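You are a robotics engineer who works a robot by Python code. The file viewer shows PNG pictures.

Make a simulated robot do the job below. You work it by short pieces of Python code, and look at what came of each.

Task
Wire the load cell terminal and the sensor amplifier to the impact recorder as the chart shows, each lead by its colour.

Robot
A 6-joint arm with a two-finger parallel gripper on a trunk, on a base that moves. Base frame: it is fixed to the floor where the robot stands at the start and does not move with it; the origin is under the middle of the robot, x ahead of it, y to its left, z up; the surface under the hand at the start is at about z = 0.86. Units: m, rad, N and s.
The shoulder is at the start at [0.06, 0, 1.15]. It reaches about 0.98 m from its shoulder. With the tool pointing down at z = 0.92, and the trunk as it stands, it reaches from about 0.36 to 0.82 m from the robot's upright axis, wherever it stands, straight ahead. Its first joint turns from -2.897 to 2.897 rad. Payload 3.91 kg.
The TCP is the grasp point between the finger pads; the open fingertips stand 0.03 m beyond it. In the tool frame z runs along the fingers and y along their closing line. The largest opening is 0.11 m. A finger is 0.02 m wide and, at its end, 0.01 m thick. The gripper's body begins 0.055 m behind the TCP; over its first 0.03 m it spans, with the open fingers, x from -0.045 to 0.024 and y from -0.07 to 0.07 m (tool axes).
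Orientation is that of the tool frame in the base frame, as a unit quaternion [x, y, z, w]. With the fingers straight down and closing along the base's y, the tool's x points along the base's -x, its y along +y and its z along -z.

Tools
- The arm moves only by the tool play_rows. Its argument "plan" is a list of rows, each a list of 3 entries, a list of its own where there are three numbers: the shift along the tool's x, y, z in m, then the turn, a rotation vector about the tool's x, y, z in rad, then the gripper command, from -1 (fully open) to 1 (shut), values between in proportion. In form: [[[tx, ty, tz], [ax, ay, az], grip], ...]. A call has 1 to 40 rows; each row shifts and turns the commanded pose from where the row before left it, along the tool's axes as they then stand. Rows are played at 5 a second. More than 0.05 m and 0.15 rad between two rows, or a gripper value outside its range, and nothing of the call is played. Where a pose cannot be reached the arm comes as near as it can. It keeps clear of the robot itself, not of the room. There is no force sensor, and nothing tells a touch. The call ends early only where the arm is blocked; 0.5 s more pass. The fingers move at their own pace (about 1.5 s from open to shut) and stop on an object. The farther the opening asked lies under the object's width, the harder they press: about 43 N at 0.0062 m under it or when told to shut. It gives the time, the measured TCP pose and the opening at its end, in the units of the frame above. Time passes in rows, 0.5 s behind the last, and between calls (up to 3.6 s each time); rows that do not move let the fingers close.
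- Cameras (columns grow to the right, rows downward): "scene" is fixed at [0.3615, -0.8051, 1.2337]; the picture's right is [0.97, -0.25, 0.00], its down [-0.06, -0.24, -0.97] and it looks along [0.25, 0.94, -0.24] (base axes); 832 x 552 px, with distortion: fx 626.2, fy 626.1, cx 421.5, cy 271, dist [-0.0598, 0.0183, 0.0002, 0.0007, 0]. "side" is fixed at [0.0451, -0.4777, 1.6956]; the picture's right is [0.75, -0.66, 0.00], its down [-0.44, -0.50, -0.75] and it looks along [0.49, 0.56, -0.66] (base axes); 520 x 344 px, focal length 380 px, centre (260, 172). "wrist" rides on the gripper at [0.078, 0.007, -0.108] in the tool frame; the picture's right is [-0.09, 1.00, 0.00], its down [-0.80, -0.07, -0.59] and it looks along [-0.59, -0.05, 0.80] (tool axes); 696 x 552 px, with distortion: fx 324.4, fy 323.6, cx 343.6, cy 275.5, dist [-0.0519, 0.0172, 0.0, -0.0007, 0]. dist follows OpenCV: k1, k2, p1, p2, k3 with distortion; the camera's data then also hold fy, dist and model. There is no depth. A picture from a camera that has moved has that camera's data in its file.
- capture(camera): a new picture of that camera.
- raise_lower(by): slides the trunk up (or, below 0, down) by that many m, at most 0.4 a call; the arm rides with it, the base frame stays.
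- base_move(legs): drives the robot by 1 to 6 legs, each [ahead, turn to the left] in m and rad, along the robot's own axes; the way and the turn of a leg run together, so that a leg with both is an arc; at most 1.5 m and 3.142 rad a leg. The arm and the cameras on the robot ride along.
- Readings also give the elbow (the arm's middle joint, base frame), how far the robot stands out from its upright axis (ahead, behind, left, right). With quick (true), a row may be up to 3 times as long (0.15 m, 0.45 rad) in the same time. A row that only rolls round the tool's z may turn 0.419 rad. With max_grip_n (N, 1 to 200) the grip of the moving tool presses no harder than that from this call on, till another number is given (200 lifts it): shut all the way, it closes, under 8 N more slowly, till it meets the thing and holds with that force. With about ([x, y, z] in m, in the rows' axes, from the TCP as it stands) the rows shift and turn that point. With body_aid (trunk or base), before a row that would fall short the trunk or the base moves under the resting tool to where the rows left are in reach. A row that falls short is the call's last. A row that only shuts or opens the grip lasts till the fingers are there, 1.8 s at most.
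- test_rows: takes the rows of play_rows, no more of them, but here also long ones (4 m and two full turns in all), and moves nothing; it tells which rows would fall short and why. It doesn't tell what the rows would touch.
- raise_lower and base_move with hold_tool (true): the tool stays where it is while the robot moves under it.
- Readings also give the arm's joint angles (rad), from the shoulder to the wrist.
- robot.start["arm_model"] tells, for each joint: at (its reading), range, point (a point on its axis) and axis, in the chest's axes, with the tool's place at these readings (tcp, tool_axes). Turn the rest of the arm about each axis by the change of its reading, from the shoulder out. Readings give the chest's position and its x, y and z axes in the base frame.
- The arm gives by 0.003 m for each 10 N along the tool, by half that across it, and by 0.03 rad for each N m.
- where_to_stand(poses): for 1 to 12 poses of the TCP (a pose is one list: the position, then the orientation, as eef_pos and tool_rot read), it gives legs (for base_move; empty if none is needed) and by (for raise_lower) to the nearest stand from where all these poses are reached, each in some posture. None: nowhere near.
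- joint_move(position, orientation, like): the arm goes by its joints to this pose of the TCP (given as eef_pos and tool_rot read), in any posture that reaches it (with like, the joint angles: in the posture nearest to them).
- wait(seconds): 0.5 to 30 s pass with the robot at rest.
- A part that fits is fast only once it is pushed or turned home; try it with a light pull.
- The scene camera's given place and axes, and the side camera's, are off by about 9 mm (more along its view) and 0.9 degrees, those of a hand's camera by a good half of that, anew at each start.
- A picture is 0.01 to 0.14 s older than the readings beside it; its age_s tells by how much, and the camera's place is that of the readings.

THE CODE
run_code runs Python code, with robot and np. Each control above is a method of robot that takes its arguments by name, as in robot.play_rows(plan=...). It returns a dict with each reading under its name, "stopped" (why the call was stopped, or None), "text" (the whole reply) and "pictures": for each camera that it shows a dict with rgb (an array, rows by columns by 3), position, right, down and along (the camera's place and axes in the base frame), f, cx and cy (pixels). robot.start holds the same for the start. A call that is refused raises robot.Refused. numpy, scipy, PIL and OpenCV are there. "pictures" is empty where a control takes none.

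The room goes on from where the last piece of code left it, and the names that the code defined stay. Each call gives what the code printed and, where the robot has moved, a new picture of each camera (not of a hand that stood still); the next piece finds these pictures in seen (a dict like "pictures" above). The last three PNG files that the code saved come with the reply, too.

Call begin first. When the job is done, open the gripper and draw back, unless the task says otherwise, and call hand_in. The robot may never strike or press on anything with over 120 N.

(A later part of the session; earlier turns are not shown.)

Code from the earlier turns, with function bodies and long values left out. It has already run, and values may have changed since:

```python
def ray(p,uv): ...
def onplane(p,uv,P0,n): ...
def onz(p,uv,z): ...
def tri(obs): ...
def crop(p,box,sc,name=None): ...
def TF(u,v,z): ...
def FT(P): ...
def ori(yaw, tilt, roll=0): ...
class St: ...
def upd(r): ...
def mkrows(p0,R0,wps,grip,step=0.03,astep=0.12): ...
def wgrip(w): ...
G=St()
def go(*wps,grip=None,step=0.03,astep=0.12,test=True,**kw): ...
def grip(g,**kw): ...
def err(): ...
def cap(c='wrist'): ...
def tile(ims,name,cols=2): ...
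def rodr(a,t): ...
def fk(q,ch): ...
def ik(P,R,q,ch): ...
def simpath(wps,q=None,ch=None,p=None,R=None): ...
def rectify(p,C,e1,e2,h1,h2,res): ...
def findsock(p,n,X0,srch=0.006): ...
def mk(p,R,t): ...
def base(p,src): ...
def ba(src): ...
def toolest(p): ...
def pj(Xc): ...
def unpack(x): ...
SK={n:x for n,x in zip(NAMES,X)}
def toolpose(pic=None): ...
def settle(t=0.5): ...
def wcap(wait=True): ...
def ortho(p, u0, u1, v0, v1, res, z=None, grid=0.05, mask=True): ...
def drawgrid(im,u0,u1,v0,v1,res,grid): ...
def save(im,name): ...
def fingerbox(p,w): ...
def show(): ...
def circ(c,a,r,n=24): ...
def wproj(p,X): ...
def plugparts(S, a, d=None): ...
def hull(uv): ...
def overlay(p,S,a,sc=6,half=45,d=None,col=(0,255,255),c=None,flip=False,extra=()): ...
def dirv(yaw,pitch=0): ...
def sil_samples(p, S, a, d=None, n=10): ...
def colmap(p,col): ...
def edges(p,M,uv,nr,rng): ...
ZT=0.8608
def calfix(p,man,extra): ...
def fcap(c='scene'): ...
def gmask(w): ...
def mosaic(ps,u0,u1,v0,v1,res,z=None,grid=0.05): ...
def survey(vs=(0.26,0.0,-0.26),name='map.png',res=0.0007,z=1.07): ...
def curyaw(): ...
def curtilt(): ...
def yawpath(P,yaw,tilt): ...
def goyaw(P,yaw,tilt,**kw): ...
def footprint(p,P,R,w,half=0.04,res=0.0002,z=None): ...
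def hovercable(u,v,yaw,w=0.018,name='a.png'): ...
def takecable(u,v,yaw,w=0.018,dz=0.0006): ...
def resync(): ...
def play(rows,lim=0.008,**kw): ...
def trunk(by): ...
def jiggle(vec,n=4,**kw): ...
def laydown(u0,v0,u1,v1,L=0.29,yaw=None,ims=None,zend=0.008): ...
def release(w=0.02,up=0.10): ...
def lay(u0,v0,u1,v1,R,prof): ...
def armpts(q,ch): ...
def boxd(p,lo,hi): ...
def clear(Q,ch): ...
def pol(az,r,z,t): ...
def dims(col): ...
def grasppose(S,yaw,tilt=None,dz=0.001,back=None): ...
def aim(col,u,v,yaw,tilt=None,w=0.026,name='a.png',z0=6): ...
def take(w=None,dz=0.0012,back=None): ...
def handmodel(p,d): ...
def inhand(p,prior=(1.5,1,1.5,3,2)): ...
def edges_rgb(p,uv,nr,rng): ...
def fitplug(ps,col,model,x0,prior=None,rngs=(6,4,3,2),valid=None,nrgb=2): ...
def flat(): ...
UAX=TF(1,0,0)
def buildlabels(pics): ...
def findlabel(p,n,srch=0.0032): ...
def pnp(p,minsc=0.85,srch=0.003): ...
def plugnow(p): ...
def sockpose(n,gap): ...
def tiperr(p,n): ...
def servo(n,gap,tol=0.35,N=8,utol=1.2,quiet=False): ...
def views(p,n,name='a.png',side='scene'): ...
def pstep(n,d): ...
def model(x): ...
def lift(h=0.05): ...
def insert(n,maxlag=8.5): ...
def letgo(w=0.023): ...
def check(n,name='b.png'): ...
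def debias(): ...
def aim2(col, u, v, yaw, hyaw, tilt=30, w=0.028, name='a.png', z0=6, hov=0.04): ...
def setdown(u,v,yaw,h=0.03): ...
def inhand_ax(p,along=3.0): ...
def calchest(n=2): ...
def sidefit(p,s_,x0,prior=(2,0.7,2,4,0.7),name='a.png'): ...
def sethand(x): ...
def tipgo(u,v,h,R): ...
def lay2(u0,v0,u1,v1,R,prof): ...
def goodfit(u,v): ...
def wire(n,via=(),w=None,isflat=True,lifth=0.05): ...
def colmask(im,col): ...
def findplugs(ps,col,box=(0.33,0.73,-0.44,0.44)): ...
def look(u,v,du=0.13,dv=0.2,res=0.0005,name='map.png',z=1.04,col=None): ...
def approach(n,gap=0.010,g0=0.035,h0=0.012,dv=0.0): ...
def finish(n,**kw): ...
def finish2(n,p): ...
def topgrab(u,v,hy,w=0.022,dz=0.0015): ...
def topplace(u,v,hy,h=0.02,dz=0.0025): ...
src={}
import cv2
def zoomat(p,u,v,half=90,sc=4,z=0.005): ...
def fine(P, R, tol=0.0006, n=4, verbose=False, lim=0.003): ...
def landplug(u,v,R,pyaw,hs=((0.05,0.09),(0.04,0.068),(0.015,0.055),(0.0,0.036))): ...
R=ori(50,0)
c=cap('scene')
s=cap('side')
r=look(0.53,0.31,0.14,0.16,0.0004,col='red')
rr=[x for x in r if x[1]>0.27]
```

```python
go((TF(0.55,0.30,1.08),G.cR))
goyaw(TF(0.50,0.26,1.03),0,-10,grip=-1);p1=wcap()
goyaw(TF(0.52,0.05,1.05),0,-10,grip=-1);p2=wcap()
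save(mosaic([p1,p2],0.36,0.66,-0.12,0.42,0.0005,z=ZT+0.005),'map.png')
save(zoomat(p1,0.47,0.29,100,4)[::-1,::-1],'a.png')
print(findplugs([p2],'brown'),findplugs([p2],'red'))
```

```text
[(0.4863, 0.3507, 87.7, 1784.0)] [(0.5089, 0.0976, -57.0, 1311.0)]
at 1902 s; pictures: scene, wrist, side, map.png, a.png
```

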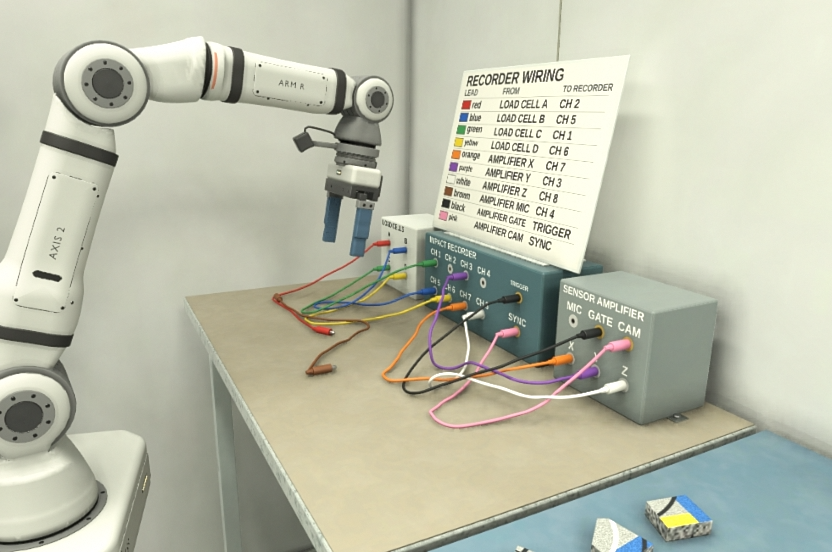

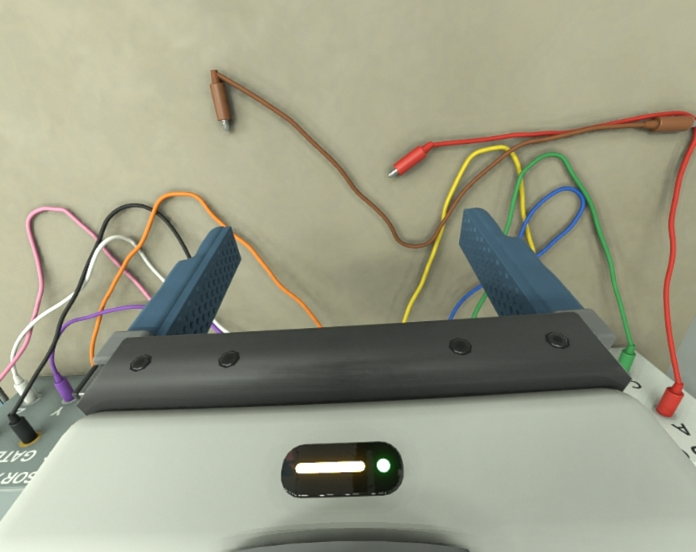

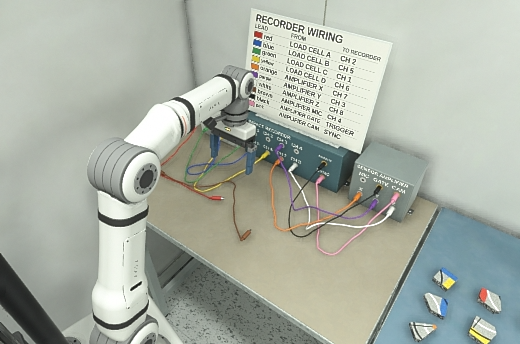

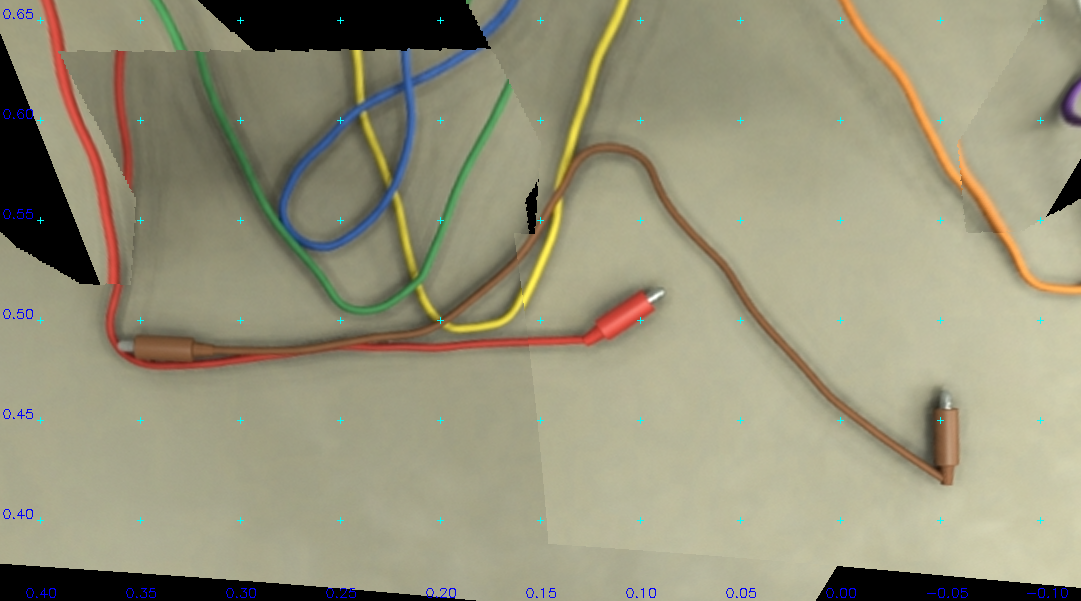

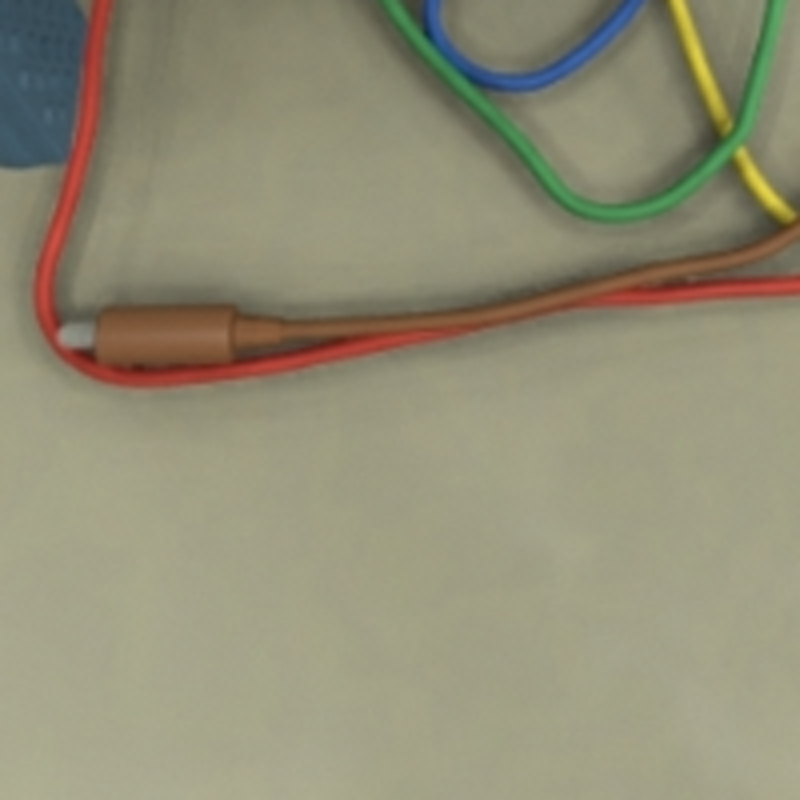

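```python
goyaw(TF(0.45,-0.053,1.0),0,0)
p=hovercable(0.447,-0.053,0,w=0.02,name=None)
save(footprint(p,TF(0.447,-0.053,ZT+0.03),ori(0,0),0.02,z=ZT+0.006),'a.png')
```

```text
at 1905 s; pictures: scene, wrist, side, a.png
```

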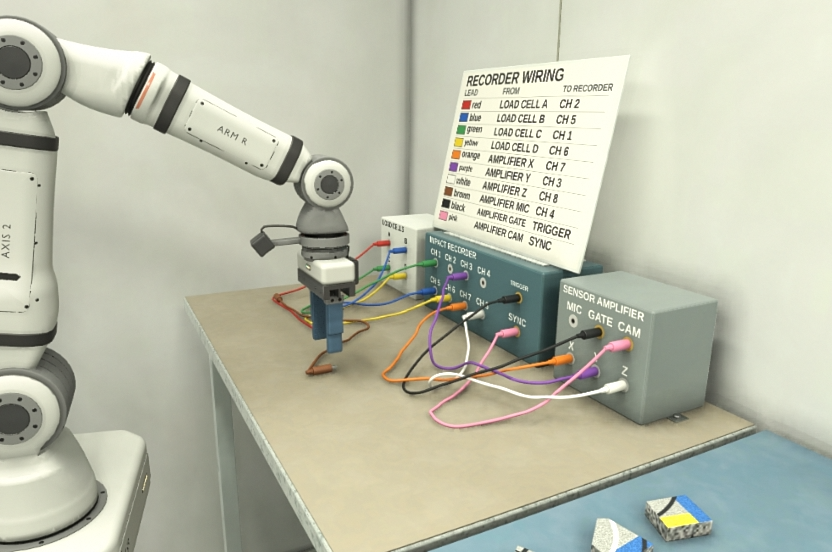

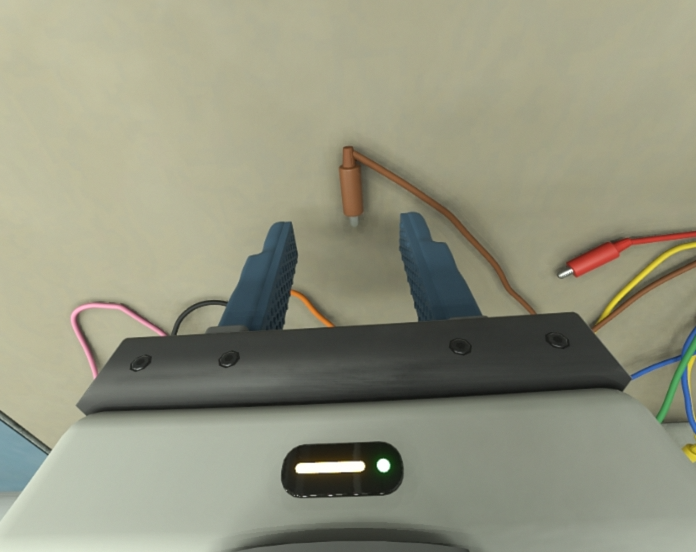

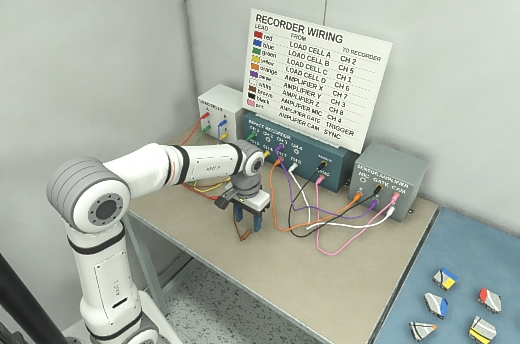

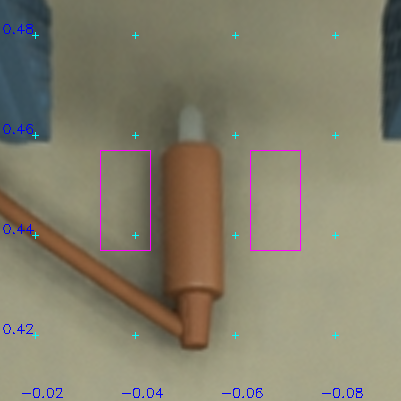

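```python
takecable(0.447,-0.0515,-1,w=0.02,dz=0.0012)
assert 0.009<G.w<0.0125
go((G.cp+[0,0,0.05],G.cR),(TF(0.46,0.02,ZT+0.20),ori(-30,0)),(TF(0.45,0.04,ZT+0.34),ori(-60,0)),step=0.015,astep=0.1);settle();c1=cap('scene')
go((TF(0.43,-0.12,ZT+0.34),ori(-70,0)),step=0.012);settle();c2=cap('scene')
go((TF(0.43,-0.28,ZT+0.33),ori(-70,0)),step=0.012);settle();print(G.w)
tile([c['rgb'][80:480,160:560] for c in (c1,c2)],'a.png')
```

```text
pos err [-0.5 -0.2 -0.9]
width 0.0107
0.0107
at 1932 s; pictures: scene, wrist, side, a.png
```

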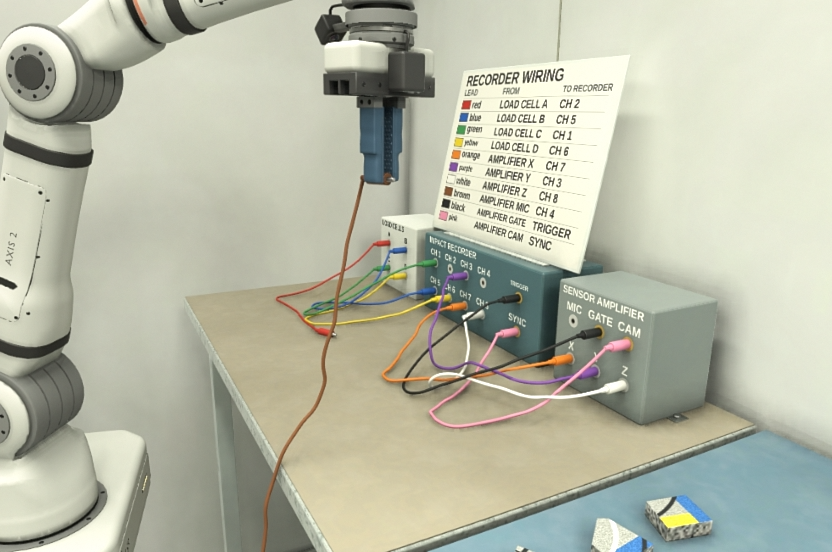

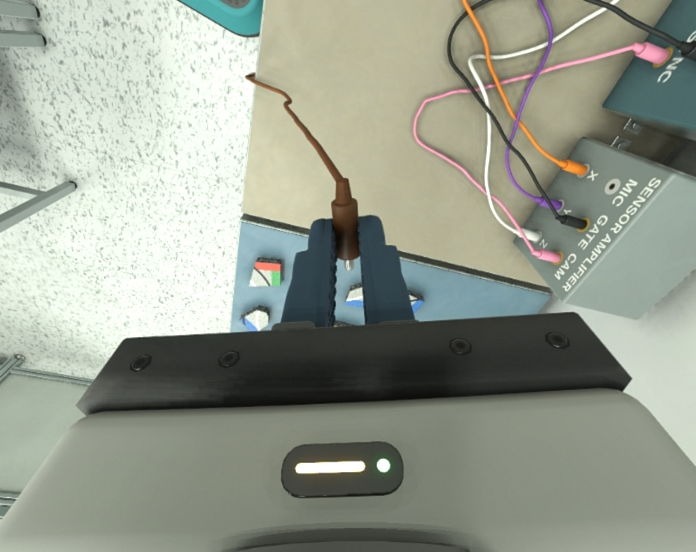

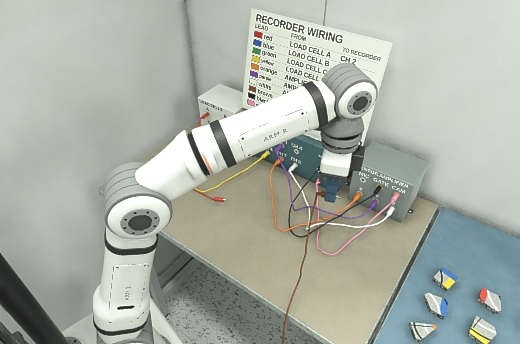

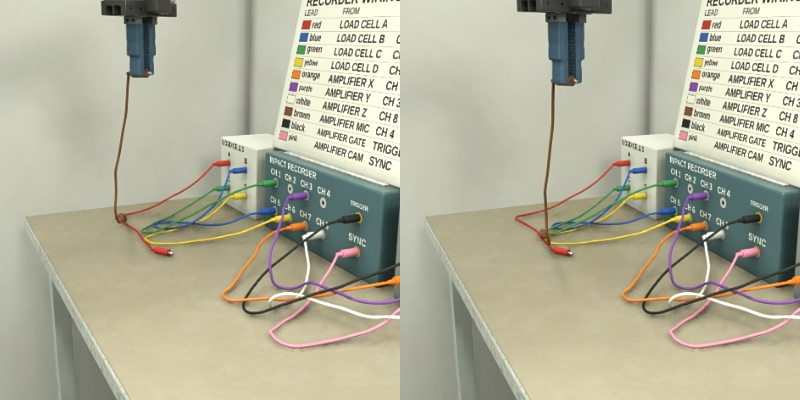

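```python
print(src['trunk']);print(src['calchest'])
trunk(0.3)
go((TF(0.42,-0.26,1.30),ori(-70,0)),(TF(0.40,-0.24,1.42),ori(-70,0)),step=0.012);settle(1.0);print(G.w,FT(G.p))
```

```text
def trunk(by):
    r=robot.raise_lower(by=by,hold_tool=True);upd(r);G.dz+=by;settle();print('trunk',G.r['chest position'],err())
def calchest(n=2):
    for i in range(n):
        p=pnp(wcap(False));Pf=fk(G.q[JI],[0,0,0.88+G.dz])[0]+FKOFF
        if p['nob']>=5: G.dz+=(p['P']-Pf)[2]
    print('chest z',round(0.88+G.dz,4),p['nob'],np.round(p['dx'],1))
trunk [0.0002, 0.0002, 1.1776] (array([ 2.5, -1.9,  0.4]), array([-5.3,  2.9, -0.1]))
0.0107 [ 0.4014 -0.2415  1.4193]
at 1950 s; pictures: scene, wrist, side
```

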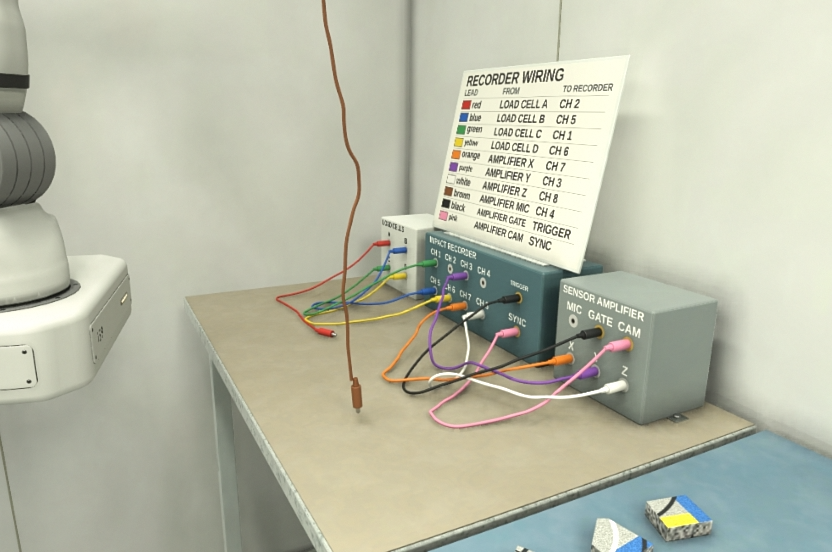

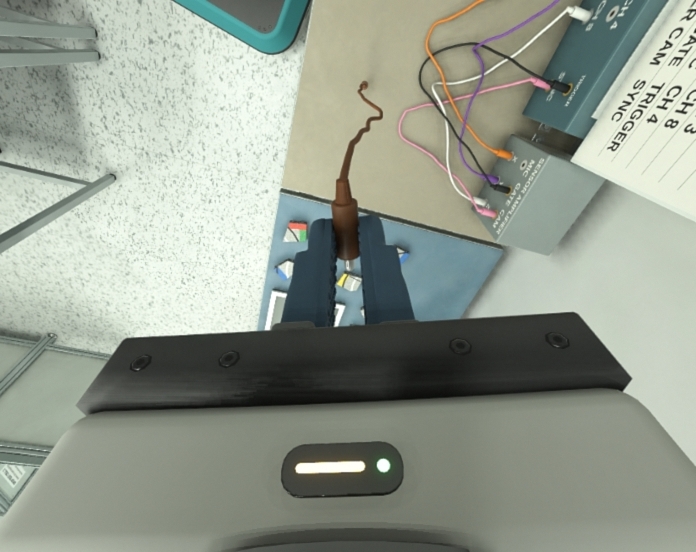

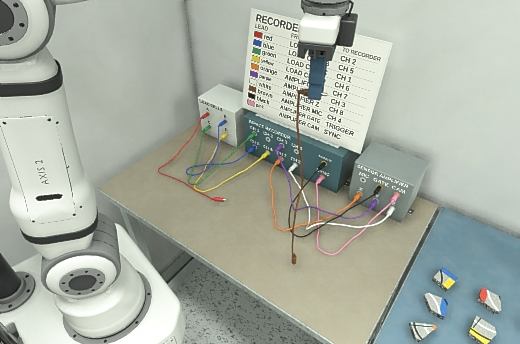

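```python
R=ori(-80,0)
go((TF(0.42,-0.1,1.44),R),(TF(0.45,0.09,1.44),R),step=0.01);settle(2.0)
def hp(s,h,u=0.45): return (TF(u,0.09-s,ZT+h+0.025),R)
go(hp(0,0.52),hp(0.03,0.495),hp(0.07,0.468),hp(0.14,0.435),hp(0.23,0.375),hp(0.30,0.30),step=0.008);settle(1.0);print(G.w,FT(G.p))
```

```text
0.0107 [ 0.4511 -0.2113  1.1855]
at 1978 s; pictures: scene, wrist, side
```

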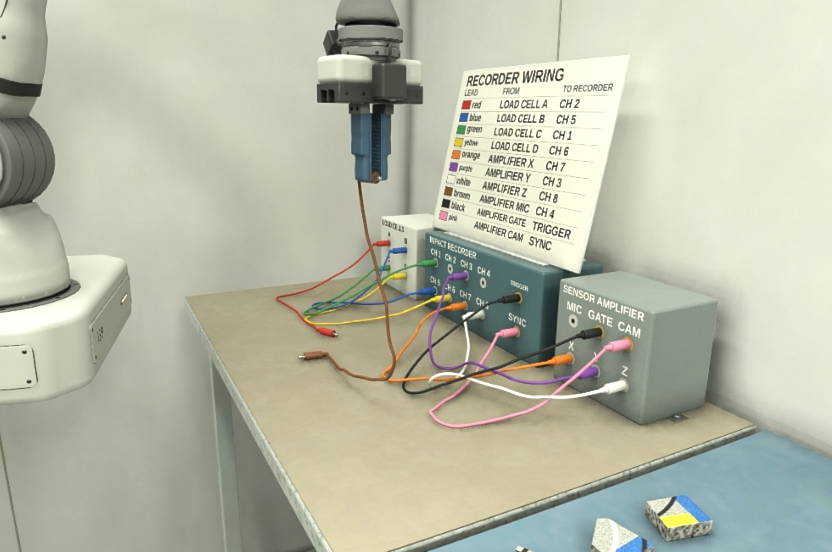

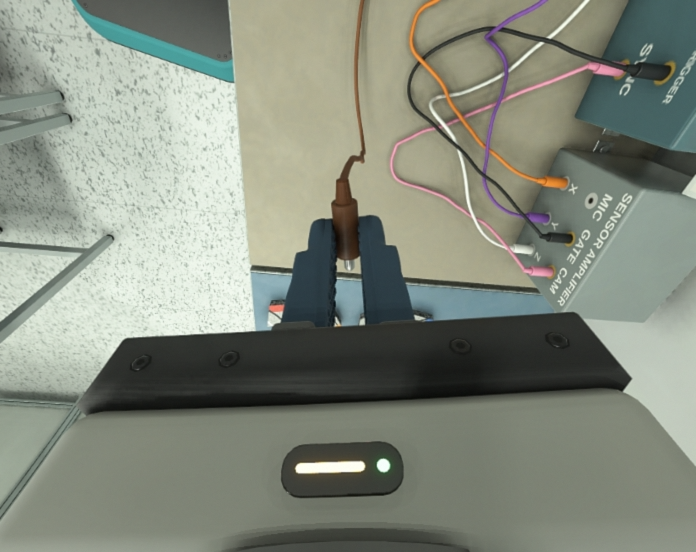

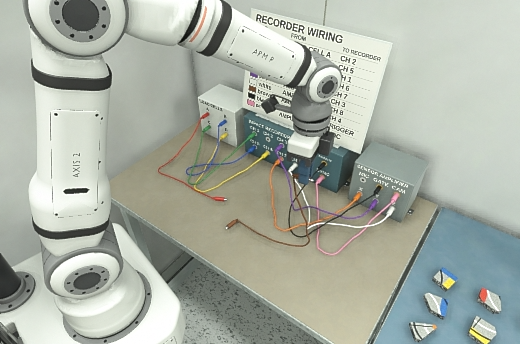

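```python
go((TF(0.45,-0.25,ZT+0.285),G.cR),step=0.01)
trunk(-0.3)
goyaw(TF(0.45,-0.28,ZT+0.25),-20,0,step=0.012,astep=0.1);settle()
calchest(3);p=pnp(wcap(False));G.cp=p['P'].copy();G.cR=p['R'].copy();print(FT(G.cp),p['nob'],err(),G.w)
```

```text
trunk [0.0003, -0.0001, 0.8821] (array([ 2.4, -2.2,  0.2]), array([-1.1, -1.7, -4.1]))
chest z 0.882 3 [-0.4 -0.1 -0.5 -3.2  1.6  0.6]
[ 0.4524 -0.2818  1.11  ] 3 (array([1.3, 0.4, 0.1]), array([-3.4, -1.2,  0.9])) 0.0107
at 1989 s; pictures: scene, wrist, side
```

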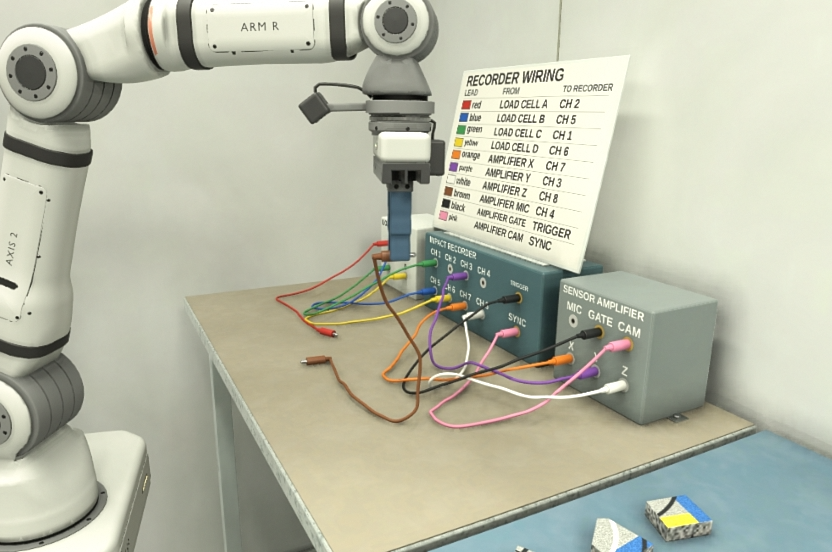

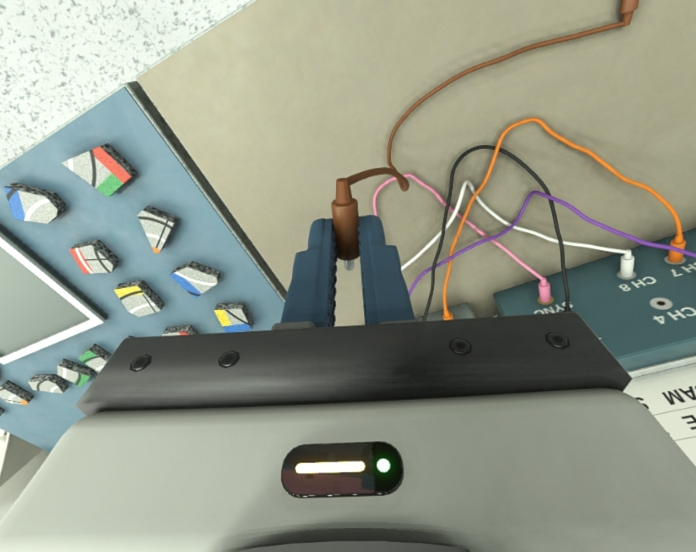

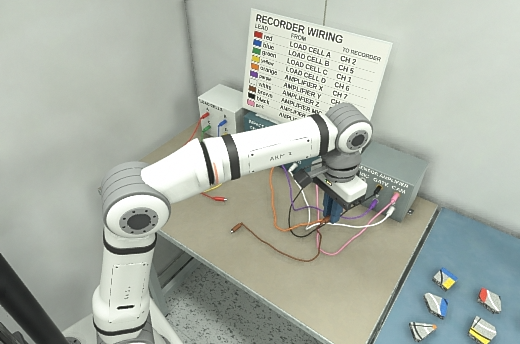

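```python
R=ori(-50,0)
go((TF(0.44,-0.33,ZT+0.18),R),(TF(0.44,-0.375,ZT+0.09),R),(TF(0.44,-0.385,ZT+0.05),R),step=0.01)
go((TF(0.44,-0.385,ZT+0.034),R),step=0.005);settle();print(G.w,err(),FT(toolpose()[0])-[0,0,ZT])
```

```text
0.0107 (array([ 0.7, -0.1, -1.2]), array([-4.4, -0.6, -6.4])) [ 0.4407 -0.3851  0.0333]
at 1996 s; pictures: scene, wrist, side
```

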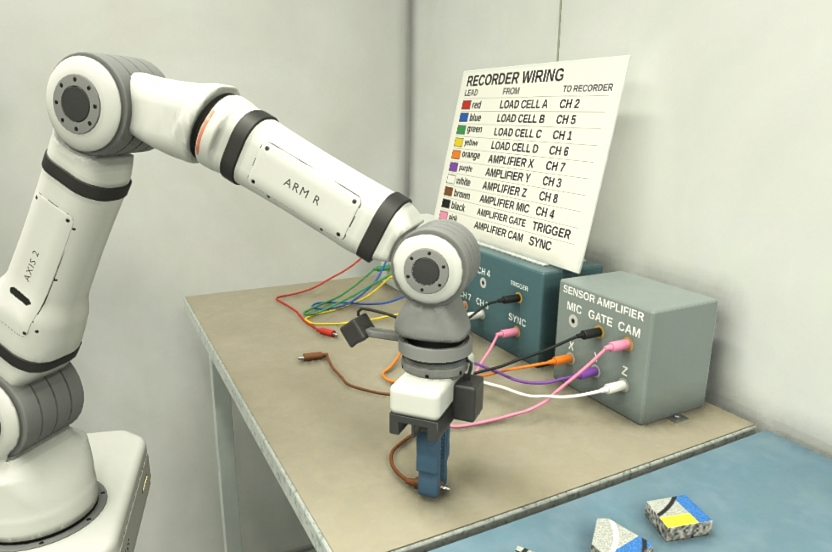

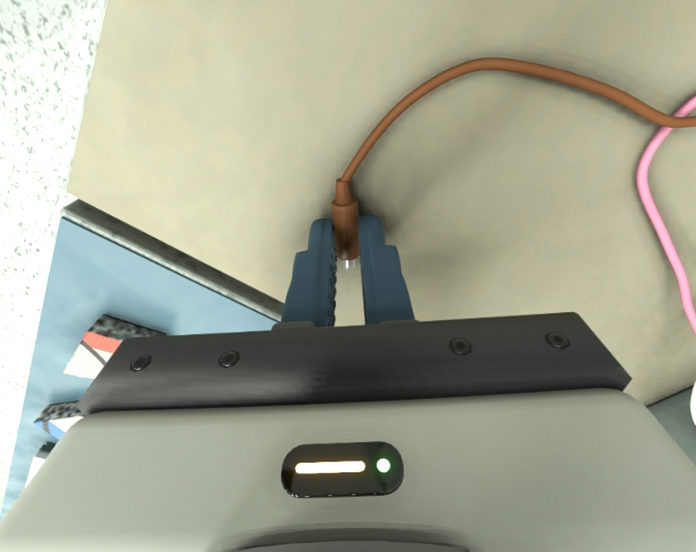

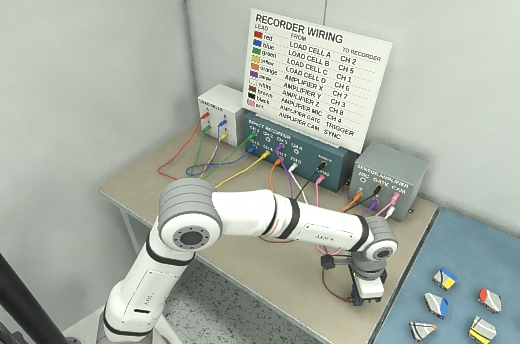

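```python
go((G.cp-[0,0,0.001],G.cR));grip(wgrip(0.0155));settle(1.0);a=wcap()
grip(wgrip(0.022));settle(1.0);b=wcap()
tile([x['rgb'][30:330,220:520] for x in (a,b)],'a.png')
```

```text
at 2001 s; pictures: scene, wrist, side, a.png
```

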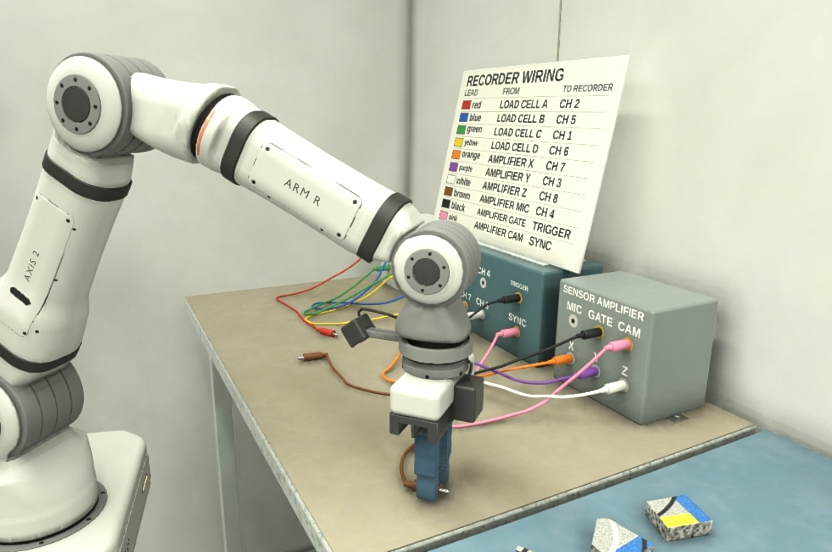

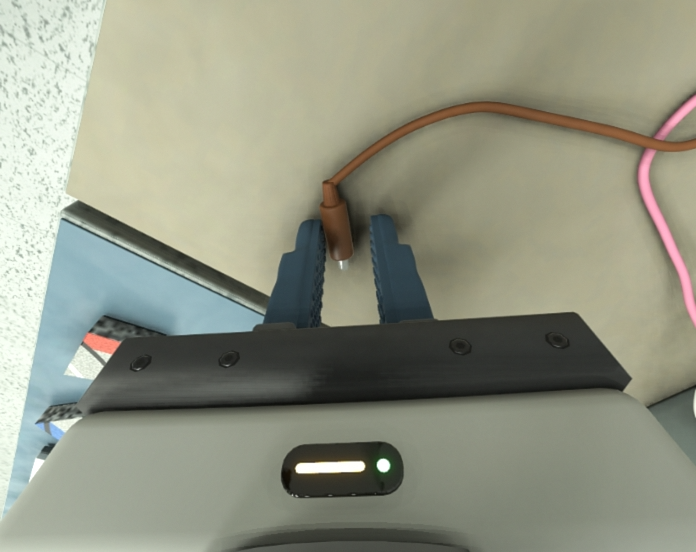

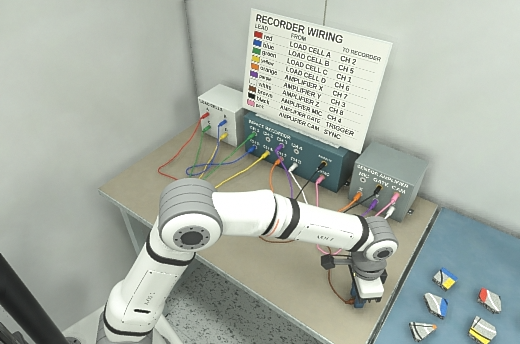

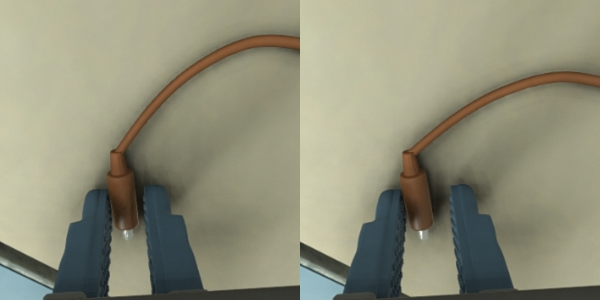

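```python
ims=[]
for w in (0.035,0.05,0.065):
    grip(wgrip(w));settle(0.8);ims.append(wcap()['rgb'][30:330,200:520])
tile(ims,'a.png',3)
```

```text
at 2007 s; pictures: scene, wrist, side, a.png
```

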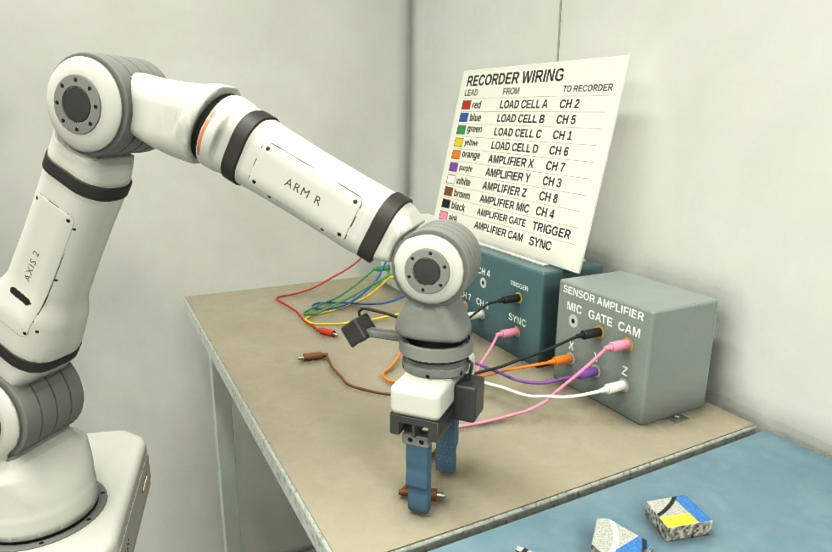

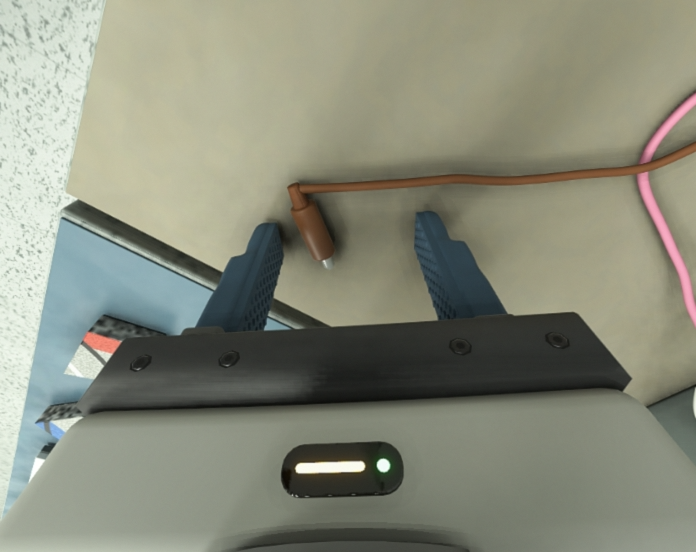

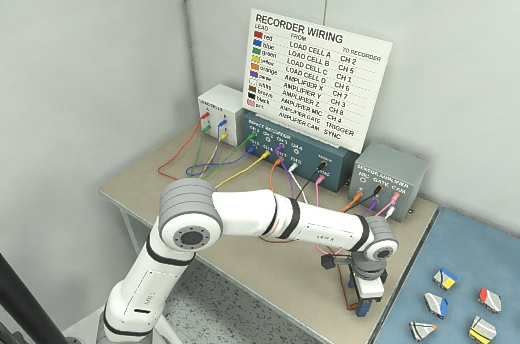

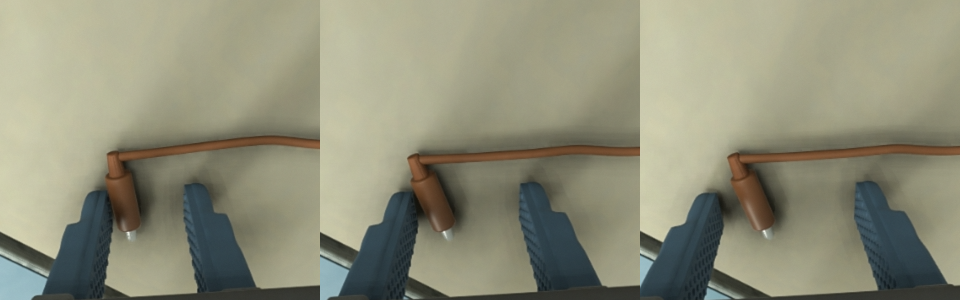

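```python
go((G.cp+[0,0,0.03],G.cR),step=0.01);go((G.cp+[0,0,0.10],G.cR))
goyaw(TF(0.58,-0.15,1.06),0,25,grip=-1);settle();calchest(3);G.cp=toolpose()[0]
r=look(0.45,-0.30,0.13,0.2,0.0004,col='brown')
```

```text
chest z 0.8813 10 [-0.3 -0.4  0.6 -0.8 -0.2 -0.9]
brown []
at 2014 s; pictures: scene, wrist, side, map.png
```

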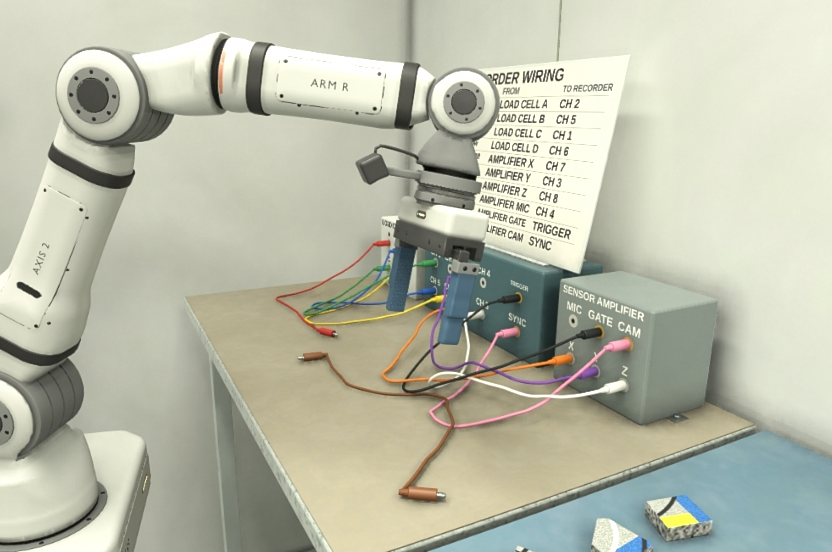

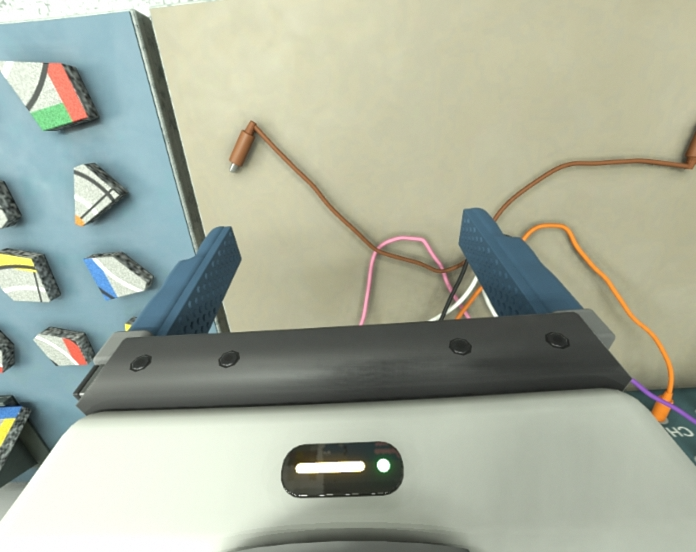

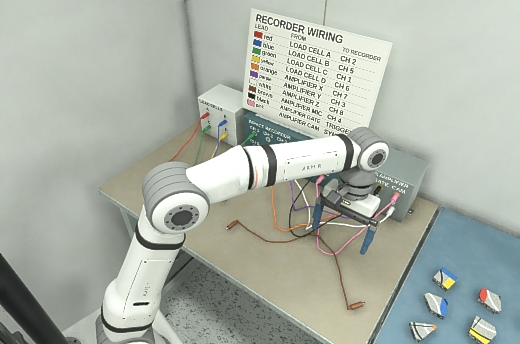

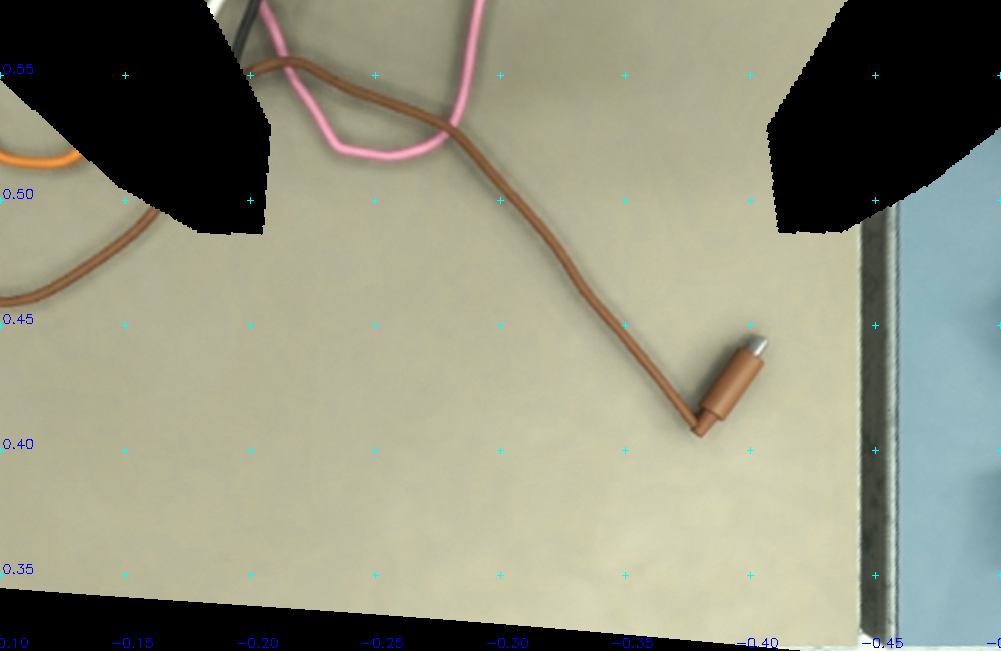

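```python
aim('brown',0.438,-0.4005,-35,w=0.022);goodfit(0.438,-0.4005)
```

```text
brown fit [ 437.6 -399.6    5.7  -36.     3.6] (0.24, 61, 80)
at 2019 s; pictures: scene, wrist, side, a.png
```

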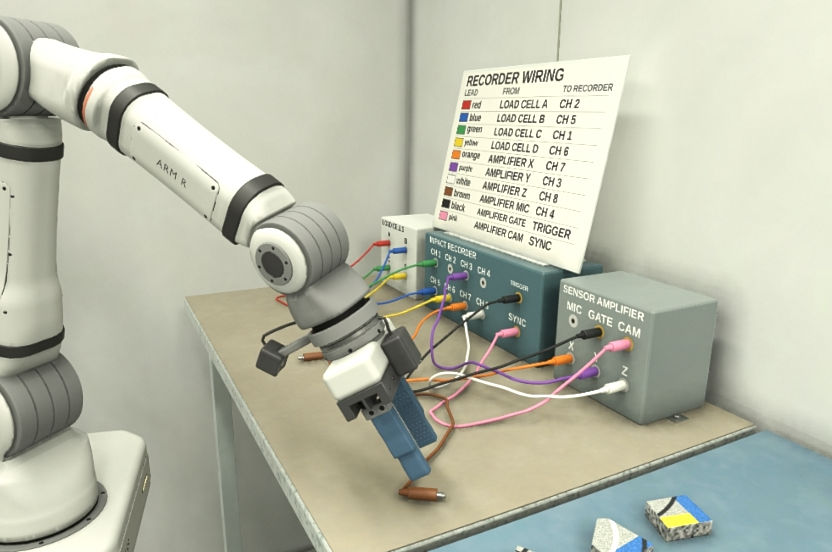

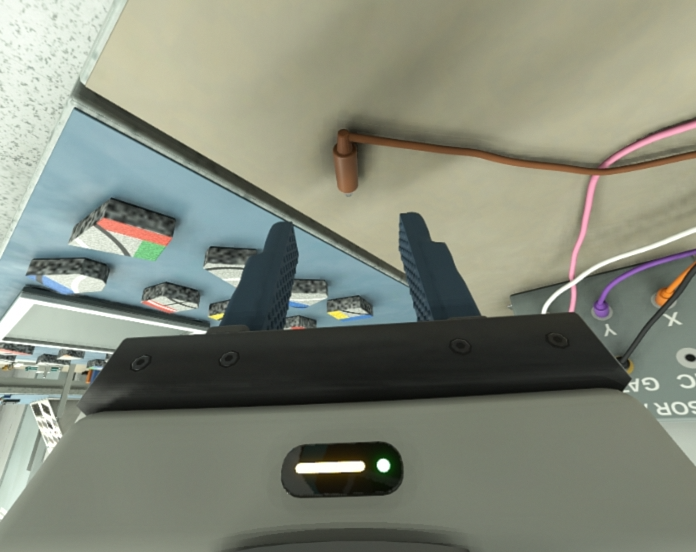

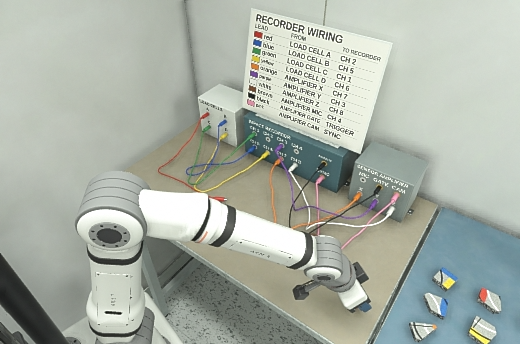

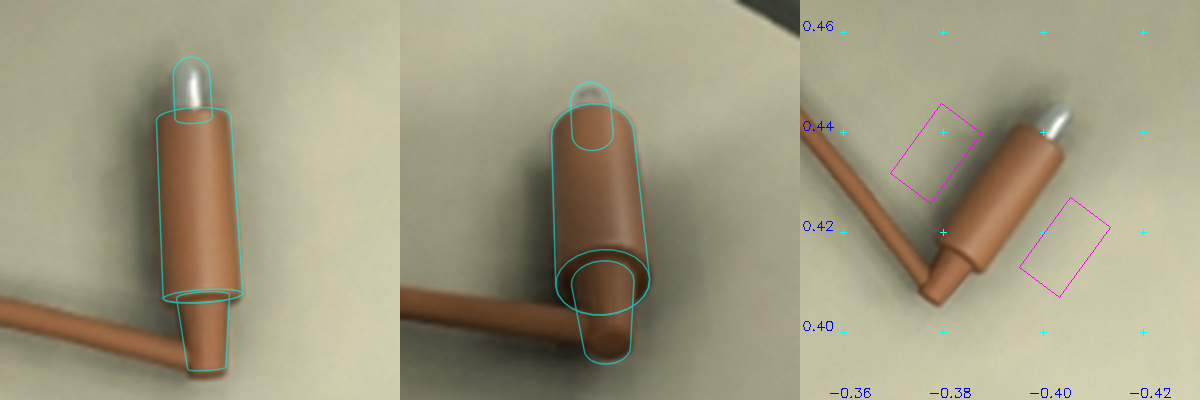

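```python
flat();take();assert 0.0095<G.w<0.0125
lift(0.05)
for u,v,z,y in [(0.46,-0.36,1.06,-35),(0.53,-0.30,1.12,-20),(0.63,-0.25,1.06,0)]: goyaw(TF(u,v,z),y,30,step=0.012,astep=0.1)
settle();print(G.w)
```

```text
flat [ 437.1 -399.2    6.   -35.6] (0.31, 60, 80)
pos err [-0.5  0.1  0. ] width 0.0107 in hand [-11.1   0.   37.7] 30.1
in hand loose [-10.7   0.5  37.8  30.2   0.2] (0.25, 26, 40) tight [-10.8   0.3  37.9  30.1  -0.1] 0.0107
0.0107
at 2035 s; pictures: scene, wrist, side
```

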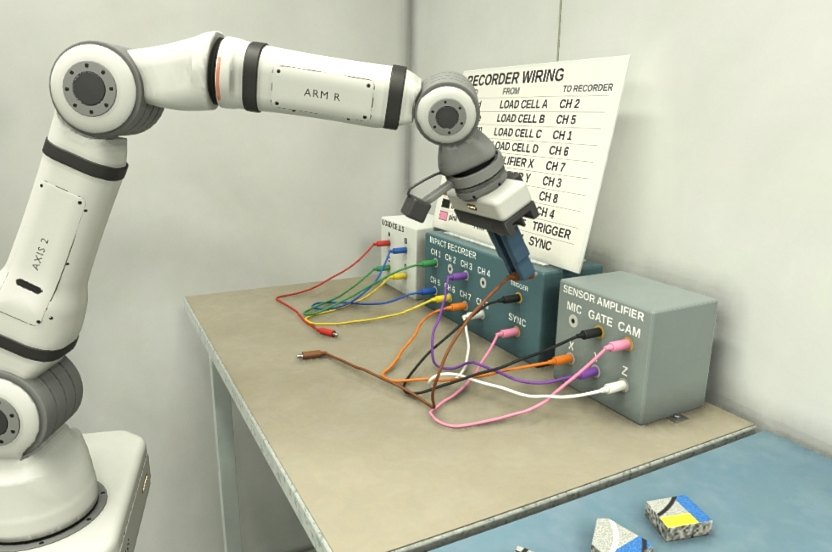

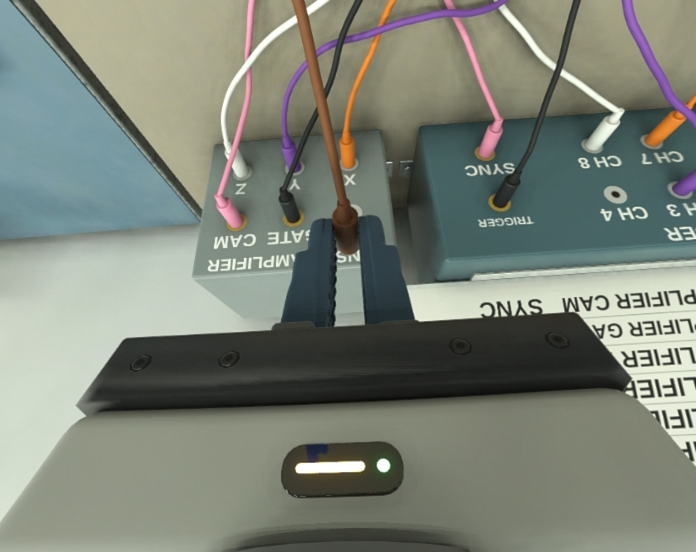

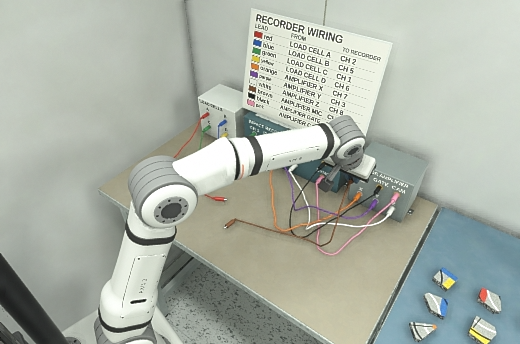

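```python
p=approach('MIC')
S,a=plugnow(p);d=G.t['d']
save(overlay(p,S,a,sc=6,half=60,d=d,flip=True,extra=[circ(SK['MIC'],UAX,d['rp']+0.0003)]),'a.png')
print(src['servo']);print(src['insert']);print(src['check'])
```

```text
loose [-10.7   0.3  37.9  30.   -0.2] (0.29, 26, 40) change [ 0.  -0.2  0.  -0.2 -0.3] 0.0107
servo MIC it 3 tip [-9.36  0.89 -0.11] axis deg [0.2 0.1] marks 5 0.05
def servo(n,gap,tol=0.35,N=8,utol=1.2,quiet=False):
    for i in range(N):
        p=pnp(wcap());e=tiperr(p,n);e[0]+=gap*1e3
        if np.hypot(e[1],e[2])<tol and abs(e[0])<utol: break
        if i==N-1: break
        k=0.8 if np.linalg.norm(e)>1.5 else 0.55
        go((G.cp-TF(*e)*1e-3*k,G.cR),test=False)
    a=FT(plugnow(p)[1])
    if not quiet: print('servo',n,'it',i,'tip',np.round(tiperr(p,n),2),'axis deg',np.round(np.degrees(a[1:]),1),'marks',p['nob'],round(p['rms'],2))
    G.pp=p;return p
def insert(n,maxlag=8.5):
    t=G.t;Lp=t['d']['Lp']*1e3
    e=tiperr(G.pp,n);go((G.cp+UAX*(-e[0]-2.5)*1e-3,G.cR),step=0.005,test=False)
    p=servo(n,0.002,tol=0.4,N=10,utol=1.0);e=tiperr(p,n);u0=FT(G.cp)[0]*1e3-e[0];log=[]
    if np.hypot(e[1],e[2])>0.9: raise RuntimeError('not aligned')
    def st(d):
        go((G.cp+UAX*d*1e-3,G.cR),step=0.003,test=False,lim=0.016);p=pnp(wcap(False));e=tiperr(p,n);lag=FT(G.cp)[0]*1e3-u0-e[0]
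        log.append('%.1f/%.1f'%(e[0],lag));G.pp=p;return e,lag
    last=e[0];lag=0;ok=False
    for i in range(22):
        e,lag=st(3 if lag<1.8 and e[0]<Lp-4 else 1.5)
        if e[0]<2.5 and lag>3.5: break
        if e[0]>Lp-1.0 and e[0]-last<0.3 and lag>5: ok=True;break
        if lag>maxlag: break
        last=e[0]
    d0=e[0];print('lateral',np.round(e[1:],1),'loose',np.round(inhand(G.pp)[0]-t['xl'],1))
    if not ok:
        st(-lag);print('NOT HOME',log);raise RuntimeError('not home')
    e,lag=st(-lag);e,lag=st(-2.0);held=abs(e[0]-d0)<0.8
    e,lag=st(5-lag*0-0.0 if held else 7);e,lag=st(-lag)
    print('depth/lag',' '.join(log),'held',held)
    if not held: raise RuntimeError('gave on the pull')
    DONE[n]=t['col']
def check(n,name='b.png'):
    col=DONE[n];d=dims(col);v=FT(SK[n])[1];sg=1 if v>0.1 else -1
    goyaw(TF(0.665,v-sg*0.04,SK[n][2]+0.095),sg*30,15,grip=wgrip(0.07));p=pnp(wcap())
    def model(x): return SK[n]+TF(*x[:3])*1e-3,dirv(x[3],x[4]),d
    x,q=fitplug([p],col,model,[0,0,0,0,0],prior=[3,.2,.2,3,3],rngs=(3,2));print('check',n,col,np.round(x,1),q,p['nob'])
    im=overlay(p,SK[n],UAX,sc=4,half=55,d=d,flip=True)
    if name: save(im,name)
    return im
at 2042 s; pictures: scene, wrist, side, a.png
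```

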